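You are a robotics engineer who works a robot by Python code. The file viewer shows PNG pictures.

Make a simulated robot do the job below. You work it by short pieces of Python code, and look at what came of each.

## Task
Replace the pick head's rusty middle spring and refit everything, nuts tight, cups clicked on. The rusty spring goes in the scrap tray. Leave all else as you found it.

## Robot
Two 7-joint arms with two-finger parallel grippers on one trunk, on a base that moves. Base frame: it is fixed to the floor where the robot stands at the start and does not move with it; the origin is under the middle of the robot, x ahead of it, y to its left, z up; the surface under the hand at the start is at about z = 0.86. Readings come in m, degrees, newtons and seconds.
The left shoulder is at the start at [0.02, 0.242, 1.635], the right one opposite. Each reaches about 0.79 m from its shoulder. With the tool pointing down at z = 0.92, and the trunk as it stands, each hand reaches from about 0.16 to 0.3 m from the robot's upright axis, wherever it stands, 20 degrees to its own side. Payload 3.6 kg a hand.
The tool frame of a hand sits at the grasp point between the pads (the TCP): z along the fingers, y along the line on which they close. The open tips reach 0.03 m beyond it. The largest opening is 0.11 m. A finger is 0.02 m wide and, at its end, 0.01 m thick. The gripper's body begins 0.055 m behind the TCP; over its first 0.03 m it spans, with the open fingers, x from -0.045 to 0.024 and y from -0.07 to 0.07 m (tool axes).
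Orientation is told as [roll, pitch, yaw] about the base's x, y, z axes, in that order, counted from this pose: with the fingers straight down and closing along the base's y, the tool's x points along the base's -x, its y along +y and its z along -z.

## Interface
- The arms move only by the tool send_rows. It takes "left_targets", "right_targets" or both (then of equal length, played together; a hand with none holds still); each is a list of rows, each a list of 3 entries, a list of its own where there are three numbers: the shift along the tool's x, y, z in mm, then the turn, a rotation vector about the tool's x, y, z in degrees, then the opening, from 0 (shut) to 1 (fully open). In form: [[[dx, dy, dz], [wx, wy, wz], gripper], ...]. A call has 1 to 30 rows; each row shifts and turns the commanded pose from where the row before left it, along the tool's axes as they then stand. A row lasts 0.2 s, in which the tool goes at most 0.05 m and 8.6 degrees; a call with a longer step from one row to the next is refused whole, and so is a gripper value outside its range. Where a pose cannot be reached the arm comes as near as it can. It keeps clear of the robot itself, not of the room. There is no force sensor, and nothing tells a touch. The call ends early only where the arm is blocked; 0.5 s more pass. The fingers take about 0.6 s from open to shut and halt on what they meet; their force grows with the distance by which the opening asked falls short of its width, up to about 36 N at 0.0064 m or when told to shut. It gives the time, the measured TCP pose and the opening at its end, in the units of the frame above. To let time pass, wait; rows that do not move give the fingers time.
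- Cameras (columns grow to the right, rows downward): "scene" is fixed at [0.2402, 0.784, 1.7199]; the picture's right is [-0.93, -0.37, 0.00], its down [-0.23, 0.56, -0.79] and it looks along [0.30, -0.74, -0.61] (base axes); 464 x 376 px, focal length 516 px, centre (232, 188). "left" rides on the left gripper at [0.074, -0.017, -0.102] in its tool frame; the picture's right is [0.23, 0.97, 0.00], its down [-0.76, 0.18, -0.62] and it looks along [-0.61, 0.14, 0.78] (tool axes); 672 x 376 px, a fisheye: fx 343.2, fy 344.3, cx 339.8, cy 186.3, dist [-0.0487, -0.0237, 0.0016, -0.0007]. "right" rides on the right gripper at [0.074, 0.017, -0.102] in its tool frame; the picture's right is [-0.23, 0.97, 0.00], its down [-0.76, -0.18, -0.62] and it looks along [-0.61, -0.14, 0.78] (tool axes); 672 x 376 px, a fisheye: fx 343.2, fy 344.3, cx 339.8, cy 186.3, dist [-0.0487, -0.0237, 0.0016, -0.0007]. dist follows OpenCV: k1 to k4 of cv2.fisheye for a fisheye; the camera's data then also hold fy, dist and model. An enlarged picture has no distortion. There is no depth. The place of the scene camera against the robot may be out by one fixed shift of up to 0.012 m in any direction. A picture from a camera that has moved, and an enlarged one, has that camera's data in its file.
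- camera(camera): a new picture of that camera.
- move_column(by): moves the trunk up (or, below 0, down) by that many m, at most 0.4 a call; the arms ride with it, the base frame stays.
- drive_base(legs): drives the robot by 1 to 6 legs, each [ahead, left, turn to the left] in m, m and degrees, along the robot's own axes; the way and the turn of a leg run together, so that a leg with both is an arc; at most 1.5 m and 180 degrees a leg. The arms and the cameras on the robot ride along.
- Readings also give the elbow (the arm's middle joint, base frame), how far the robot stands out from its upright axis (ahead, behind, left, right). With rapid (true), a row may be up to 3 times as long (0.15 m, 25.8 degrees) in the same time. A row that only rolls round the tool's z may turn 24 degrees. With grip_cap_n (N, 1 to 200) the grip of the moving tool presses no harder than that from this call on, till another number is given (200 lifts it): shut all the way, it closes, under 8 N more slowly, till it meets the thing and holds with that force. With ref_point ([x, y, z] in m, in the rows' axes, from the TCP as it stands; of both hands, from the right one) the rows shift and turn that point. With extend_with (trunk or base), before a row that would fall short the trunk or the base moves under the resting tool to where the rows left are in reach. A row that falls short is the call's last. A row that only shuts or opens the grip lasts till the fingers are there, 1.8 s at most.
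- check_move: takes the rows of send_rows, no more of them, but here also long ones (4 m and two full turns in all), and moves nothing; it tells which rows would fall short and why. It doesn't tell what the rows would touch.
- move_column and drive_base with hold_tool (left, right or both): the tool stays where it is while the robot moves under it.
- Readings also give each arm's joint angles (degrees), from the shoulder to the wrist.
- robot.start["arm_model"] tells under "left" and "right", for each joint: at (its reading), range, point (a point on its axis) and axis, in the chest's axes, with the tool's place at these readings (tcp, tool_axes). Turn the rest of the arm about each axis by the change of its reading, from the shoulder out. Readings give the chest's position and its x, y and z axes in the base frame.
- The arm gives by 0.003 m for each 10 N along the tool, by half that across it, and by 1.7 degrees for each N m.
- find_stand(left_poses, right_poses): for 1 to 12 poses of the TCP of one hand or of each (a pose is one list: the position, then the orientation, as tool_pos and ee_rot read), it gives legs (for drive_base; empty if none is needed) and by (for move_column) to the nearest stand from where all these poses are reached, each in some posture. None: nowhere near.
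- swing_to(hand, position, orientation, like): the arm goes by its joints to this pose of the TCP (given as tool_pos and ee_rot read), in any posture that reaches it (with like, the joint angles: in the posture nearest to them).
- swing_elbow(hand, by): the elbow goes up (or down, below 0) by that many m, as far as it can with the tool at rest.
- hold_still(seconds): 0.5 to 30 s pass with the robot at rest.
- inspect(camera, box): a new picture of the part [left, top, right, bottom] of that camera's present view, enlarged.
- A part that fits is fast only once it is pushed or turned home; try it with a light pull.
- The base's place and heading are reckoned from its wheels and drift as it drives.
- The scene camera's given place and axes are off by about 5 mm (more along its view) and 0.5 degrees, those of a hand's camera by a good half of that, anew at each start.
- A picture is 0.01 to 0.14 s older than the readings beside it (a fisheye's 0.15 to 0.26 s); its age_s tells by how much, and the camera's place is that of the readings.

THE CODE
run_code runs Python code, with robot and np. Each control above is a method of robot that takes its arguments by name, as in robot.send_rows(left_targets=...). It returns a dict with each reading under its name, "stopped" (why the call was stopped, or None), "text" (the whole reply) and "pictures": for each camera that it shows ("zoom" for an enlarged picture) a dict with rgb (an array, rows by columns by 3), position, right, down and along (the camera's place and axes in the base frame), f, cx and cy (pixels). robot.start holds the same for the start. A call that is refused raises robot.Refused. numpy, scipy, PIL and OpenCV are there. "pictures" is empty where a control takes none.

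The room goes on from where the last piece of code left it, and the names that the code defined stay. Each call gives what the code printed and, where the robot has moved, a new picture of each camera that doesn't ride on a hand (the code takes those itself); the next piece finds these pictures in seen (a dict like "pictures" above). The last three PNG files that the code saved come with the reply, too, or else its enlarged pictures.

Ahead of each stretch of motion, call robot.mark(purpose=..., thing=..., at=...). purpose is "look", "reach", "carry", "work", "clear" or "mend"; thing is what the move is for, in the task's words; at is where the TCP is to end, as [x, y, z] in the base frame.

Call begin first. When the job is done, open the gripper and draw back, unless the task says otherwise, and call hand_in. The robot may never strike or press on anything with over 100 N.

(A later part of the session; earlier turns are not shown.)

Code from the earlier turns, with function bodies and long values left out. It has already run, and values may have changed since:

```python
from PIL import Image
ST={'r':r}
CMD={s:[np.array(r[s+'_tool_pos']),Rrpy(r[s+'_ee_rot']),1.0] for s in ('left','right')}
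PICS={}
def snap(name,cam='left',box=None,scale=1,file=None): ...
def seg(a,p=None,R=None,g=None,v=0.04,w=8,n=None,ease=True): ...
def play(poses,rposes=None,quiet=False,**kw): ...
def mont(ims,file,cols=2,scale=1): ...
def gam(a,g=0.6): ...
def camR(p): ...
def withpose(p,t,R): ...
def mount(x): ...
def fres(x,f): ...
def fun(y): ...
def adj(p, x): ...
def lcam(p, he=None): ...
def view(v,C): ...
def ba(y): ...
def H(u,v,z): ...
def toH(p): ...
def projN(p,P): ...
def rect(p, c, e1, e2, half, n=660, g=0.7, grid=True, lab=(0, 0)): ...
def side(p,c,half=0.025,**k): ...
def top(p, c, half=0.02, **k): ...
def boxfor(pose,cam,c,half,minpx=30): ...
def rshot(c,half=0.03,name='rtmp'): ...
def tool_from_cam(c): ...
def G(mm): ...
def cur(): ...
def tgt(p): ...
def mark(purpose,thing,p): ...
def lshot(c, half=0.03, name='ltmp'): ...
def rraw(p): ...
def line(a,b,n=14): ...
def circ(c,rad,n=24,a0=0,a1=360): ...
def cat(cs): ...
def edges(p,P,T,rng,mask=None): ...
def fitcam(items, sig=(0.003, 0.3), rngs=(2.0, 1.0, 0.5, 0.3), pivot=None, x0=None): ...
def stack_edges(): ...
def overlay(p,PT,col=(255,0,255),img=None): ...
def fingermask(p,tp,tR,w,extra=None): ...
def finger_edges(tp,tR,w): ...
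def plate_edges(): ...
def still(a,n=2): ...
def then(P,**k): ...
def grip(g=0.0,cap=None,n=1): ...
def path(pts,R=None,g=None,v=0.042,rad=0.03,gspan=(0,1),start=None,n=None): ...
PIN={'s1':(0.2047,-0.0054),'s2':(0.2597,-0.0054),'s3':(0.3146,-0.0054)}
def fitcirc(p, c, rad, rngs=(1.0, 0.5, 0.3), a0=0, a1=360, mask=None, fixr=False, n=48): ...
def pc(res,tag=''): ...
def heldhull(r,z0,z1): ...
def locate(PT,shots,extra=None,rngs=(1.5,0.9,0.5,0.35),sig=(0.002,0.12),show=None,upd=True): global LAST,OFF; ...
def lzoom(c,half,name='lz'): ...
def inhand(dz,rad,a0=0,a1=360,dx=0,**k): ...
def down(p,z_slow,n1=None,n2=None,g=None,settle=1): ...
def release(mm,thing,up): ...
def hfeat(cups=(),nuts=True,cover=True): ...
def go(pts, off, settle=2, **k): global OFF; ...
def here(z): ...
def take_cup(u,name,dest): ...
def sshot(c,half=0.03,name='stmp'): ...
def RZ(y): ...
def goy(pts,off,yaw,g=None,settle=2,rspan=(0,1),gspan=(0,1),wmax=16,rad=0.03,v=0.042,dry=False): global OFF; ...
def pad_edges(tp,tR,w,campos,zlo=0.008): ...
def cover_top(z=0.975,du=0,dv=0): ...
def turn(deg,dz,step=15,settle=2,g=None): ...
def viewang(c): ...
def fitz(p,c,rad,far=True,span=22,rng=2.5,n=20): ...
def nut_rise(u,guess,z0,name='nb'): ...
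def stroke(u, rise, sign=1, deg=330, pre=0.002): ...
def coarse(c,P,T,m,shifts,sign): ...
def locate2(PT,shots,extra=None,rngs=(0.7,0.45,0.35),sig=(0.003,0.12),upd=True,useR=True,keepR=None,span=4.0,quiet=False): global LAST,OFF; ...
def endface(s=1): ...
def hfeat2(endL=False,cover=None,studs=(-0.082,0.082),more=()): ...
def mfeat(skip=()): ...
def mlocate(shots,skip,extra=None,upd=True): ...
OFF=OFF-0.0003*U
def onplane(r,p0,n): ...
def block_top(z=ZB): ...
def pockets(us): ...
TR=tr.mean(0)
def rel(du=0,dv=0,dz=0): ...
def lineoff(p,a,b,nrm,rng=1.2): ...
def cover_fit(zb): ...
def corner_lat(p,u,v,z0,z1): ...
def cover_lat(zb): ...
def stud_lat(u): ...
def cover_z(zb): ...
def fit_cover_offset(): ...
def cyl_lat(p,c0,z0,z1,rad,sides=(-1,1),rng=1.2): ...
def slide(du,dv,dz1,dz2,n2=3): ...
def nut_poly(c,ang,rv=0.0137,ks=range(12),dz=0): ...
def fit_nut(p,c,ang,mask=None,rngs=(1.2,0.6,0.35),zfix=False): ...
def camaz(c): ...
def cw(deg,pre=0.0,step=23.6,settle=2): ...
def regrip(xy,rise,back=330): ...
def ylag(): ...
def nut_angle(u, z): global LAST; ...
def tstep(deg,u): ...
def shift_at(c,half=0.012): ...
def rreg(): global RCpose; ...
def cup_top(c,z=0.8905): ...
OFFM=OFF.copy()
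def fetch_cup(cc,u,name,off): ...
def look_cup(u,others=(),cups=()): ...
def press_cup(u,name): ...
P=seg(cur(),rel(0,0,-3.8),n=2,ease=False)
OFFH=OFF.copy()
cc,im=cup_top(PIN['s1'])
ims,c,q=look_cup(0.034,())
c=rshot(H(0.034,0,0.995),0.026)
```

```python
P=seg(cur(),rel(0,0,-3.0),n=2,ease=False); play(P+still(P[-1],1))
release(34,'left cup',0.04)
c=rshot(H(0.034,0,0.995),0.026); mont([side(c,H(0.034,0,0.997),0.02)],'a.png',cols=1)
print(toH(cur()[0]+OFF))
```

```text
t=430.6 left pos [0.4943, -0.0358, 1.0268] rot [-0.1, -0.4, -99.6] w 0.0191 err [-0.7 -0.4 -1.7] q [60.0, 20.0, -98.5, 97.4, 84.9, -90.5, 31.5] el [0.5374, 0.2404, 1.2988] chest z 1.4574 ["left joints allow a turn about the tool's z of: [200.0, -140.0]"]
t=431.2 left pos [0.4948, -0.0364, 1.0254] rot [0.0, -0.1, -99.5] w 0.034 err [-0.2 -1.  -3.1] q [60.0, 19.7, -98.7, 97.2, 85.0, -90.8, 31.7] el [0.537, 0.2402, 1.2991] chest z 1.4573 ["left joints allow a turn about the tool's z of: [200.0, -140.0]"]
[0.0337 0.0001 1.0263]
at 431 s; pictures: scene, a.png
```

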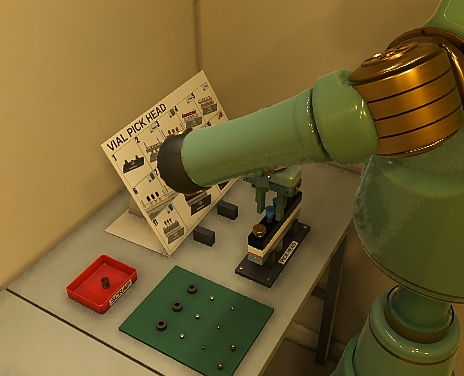

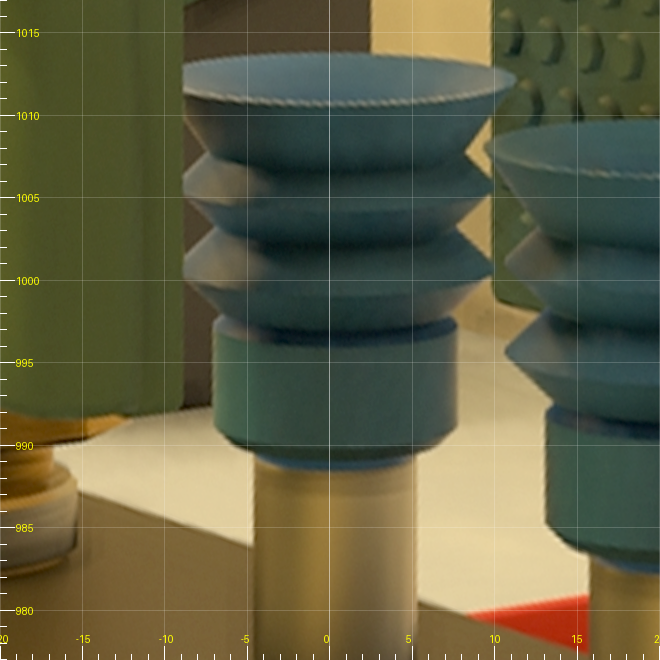

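```python
mark('clear','pick head',H(0.10,0,1.13))
go([here(1.085),H(0.10,0,1.13)],OFF,g=1.0,gspan=(0.45,1))
print(rreg())
ims=[]
for u,k in ((0.034,'cupL0'),(0,'cupM0'),(-0.034,'cupR0')):
    c=rshot(H(u,0,0.995),0.026); ims.append(side(c,H(u,0,0.997),0.02))
for u,k in ((0.034,'cupL0'),(0,'cupM0'),(-0.034,'cupR0')):
    ims.append(side(PICS[k],H(u,0,0.997),0.02))
mont(ims,'a.png',cols=3,scale=0.65)
print(list(PICS.keys()))
```

```text
t=432.8 left pos [0.5047, 0.0275, 1.1288] rot [0.3, -0.2, -99.4] w 0.11 err [ 0.  -2.7 -3.4] q [72.2, 34.6, -97.1, 119.2, 98.0, -98.9, 38.5] el [0.5648, 0.3102, 1.3653] chest z 1.4573 ["left joints allow a turn about the tool's z of: [210.0, -130.0]"]
right cam shift [-0.01 -0.01 -0.04] n=90 med=0.208mm
None
['h0', 'h0z', 'r0', 'c1', 'c2', 'c3', 'f0a', 'f0b', 'h1', 'h1z', 'h2', 'r1', 'h2z', 'r2', 'r2z', 'f1a', 'f1b', 'S1', 'S2', 'S3', 'S4', 'S5', 'L1', 'L2', 'R1', 'R2', 'cupL0', 'cupR0', 'nutL0', 'nutR0', 'cupM0', 'l1', 'r1b', 'l1w', 'r3z', 'r4z', 'rreg', 'l2', 'rtmp', 'l3', 'm1w', 'm1', 'm1f', 'loc0', 'loc1', 'lz', 'loc2', 'springA', 'stmp', 'locR', 'nb0', 'nb1', 'nb2', 'nb', 'nr0', 'cov0', 'covup', 'plung0', 'cov1', 'rest1', 'cov2', 'cov3', 'cov4', 'tray', 'cov5', 'cf0', 'cf1', 'cov6', 'tmp', 'na0', 'na1', 'na2', 'r5z', 'nb_0', 'nb_1', 'nb_2', 'cpress', 'cpull']
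at 433 s; pictures: scene, a.png
```

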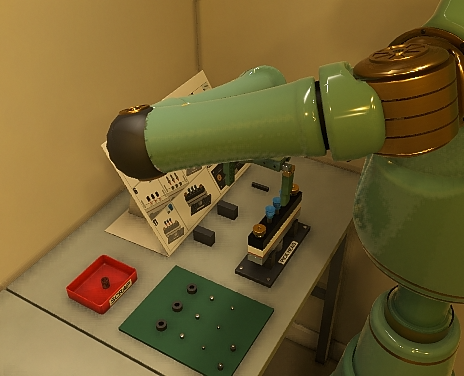

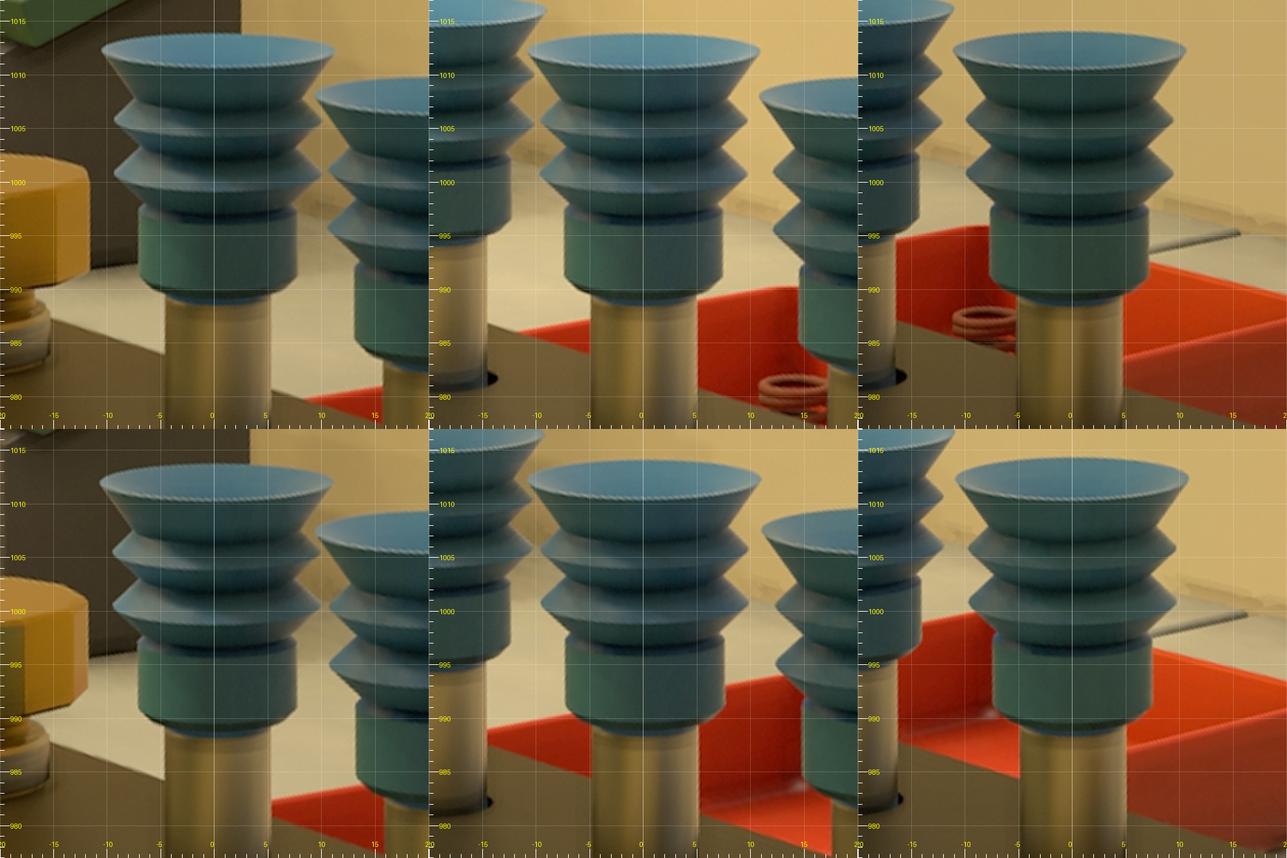

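```python
ims=[]
for u,k in ((0.07,'nutL0'),(-0.07,'nutR0')):
    c=rshot(H(u,0,0.985),0.03); ims.append(side(c,H(u,0,0.985),0.024))
for u,k in ((0.07,'nutL0'),(-0.07,'nutR0')):
    ims.append(side(PICS[k],H(u,0,0.985),0.024))
mont(ims,'a.png',cols=2,scale=0.7)
p=snap('fin_s','scene')
s0=robot.start['pictures']['scene']['rgb']
im=Image.fromarray(np.hstack([s0,p['rgb']])); im.resize((im.width*2,im.height*2),Image.LANCZOS).save('b.png')
a=snap('fin_r','right'); b=snap('fin_l','left')
im=Image.fromarray(np.vstack([a['rgb'],b['rgb']])); im.resize((int(im.width*1.6),int(im.height*1.6)),Image.LANCZOS).save('c.png')
rr=ST['r']; print({k:rr[k] for k in rr if 'gripper' in k or 'tool_pos' in k})
```

```text
{'left_tool_pos': [0.5047, 0.0275, 1.1288], 'left_gripper_width': 0.11, 'right_tool_pos': [0.3656, -0.2806, 1.0387], 'right_gripper_width': 0.0}
at 433 s; pictures: a.png, b.png, c.png
```

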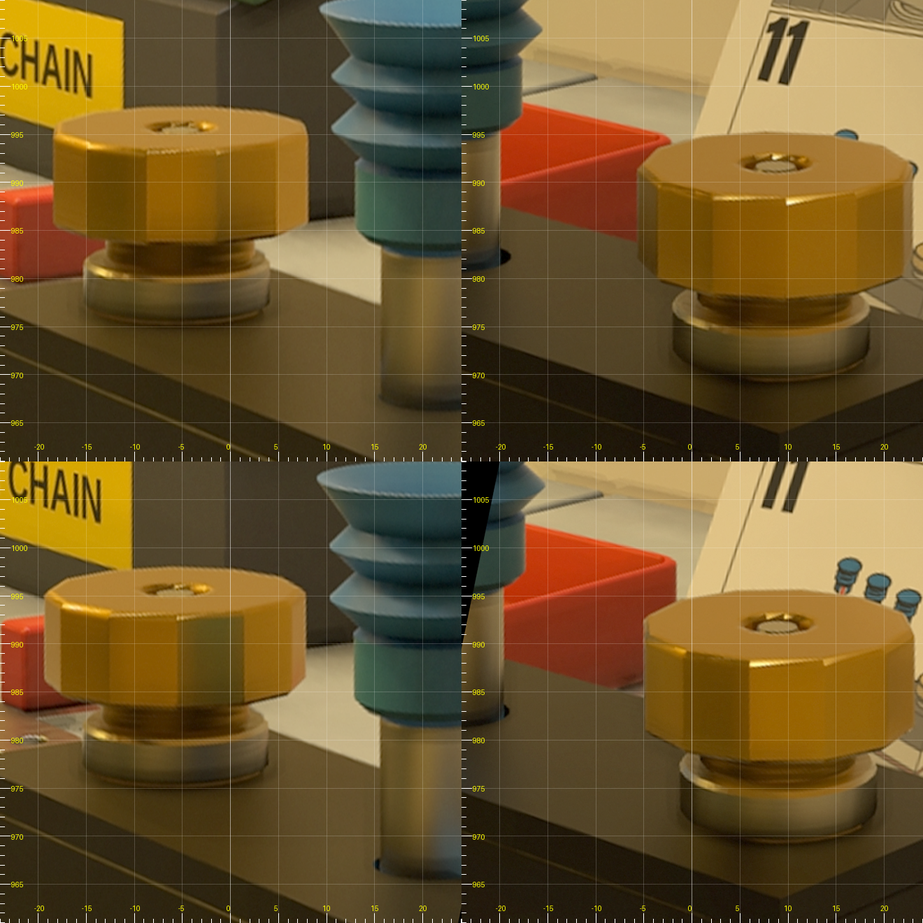

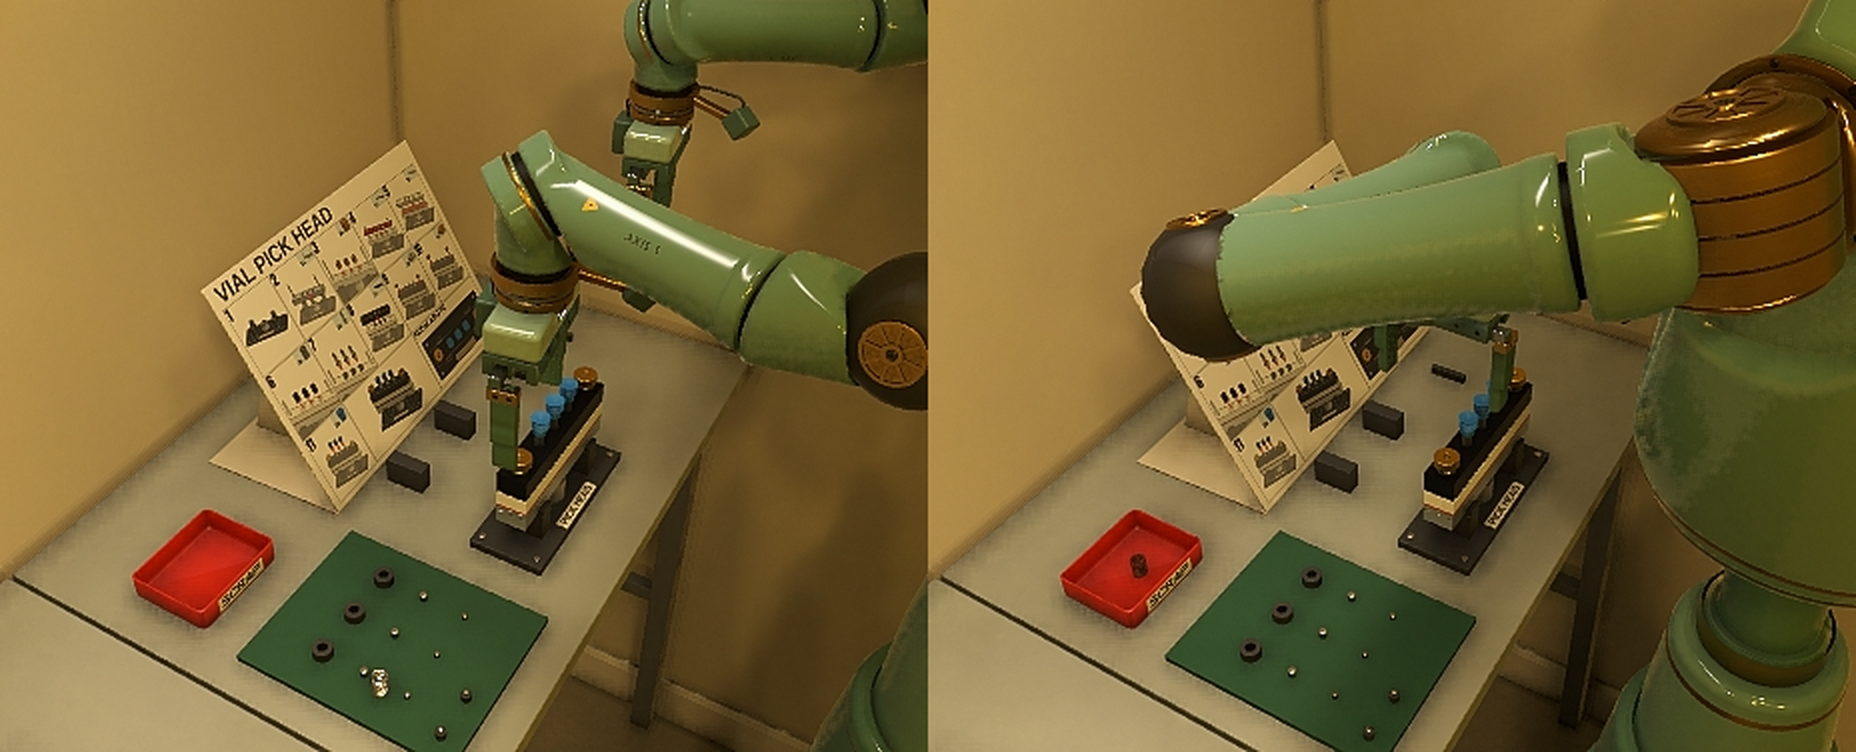

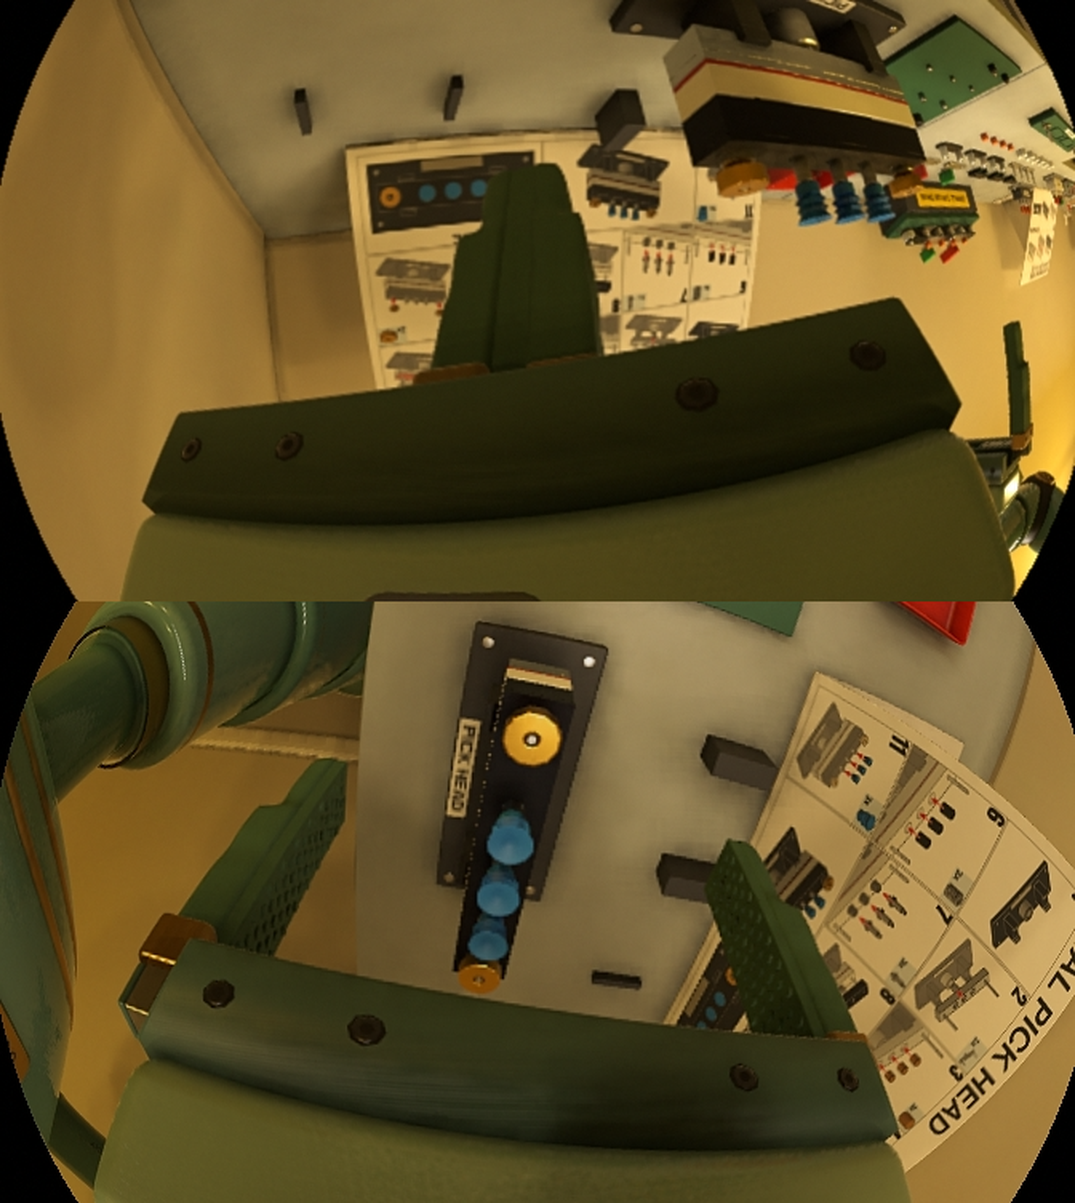

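```python
print({k:robot.start[k] for k in robot.start if 'gripper' in k or 'tool_pos' in k or 'ee_rot' in k})
print(rr['right_ee_rot'], toH(np.array(rr['right_tool_pos'])), CMD['right'][2] if len(CMD['right'])>2 else None)
t=sshot(H(TR[0],TR[1],0.88),0.07); Image.fromarray(t['rgb']).save('a.png')
t=snap('finhead','right',box=[400,0,600,160],file='b.png')
```

```text
{'left_tool_pos': [0.4594, 0.121, 1.1691], 'left_ee_rot': [0.0, 0.1, 0.0], 'left_gripper_width': 0.1102, 'right_tool_pos': [0.4371, -0.2074, 1.1909], 'right_ee_rot': [0.0, 0.0, 0.0], 'right_gripper_width': 0.1099}
[0.1, -44.9, 17.1] [-0.2274 -0.0892  1.0387] 0.0
at 433 s; pictures: a.png, b.png
```

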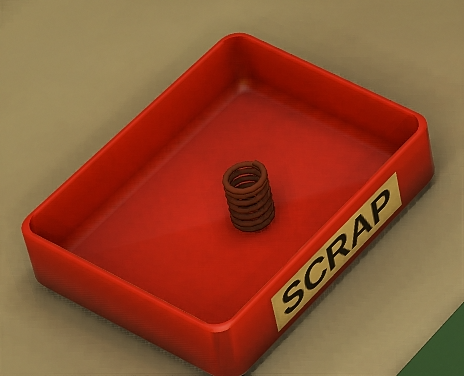

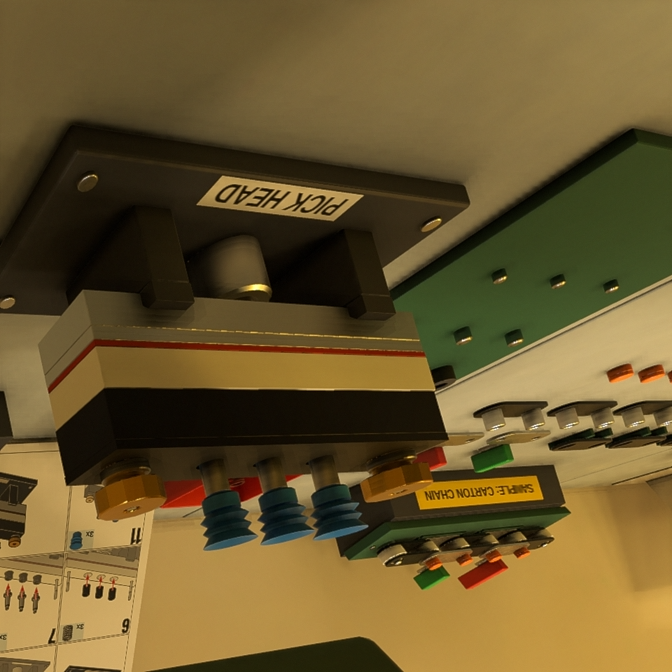

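```python
print('elbow before',rr.get('right_elbow'), [k for k in rr if 'elbow' in k])
robot.mark(purpose='clear',thing='pick head',at=[float(x) for x in rr['right_tool_pos']])
r=robot.send_rows(right_targets=[[[0,0,0],[0,0,0],1.0]])
print(r['stopped'],{k:r[k] for k in r if ('gripper' in k or 'tool_pos' in k or 'elbow' in k)})
```

```text
elbow before [-0.0173, -0.1824, 1.1648] ['left_elbow', 'right_elbow']
None {'left_tool_pos': [0.5046, 0.0276, 1.1286], 'left_gripper_width': 0.11, 'left_elbow': [0.5648, 0.3102, 1.3653], 'right_tool_pos': [0.3663, -0.2814, 1.0395], 'right_gripper_width': 0.1094, 'right_elbow': [-0.0164, -0.1773, 1.168]}
at 434 s; pictures: scene
```

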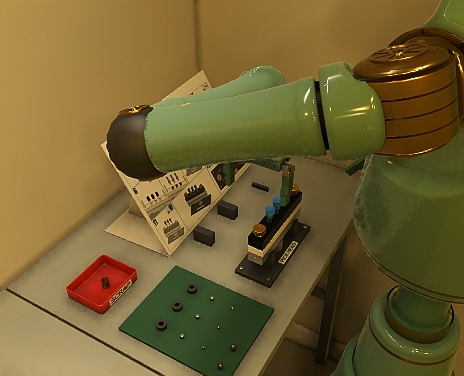

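Request:
hand_in()

```text
Handed in.
```

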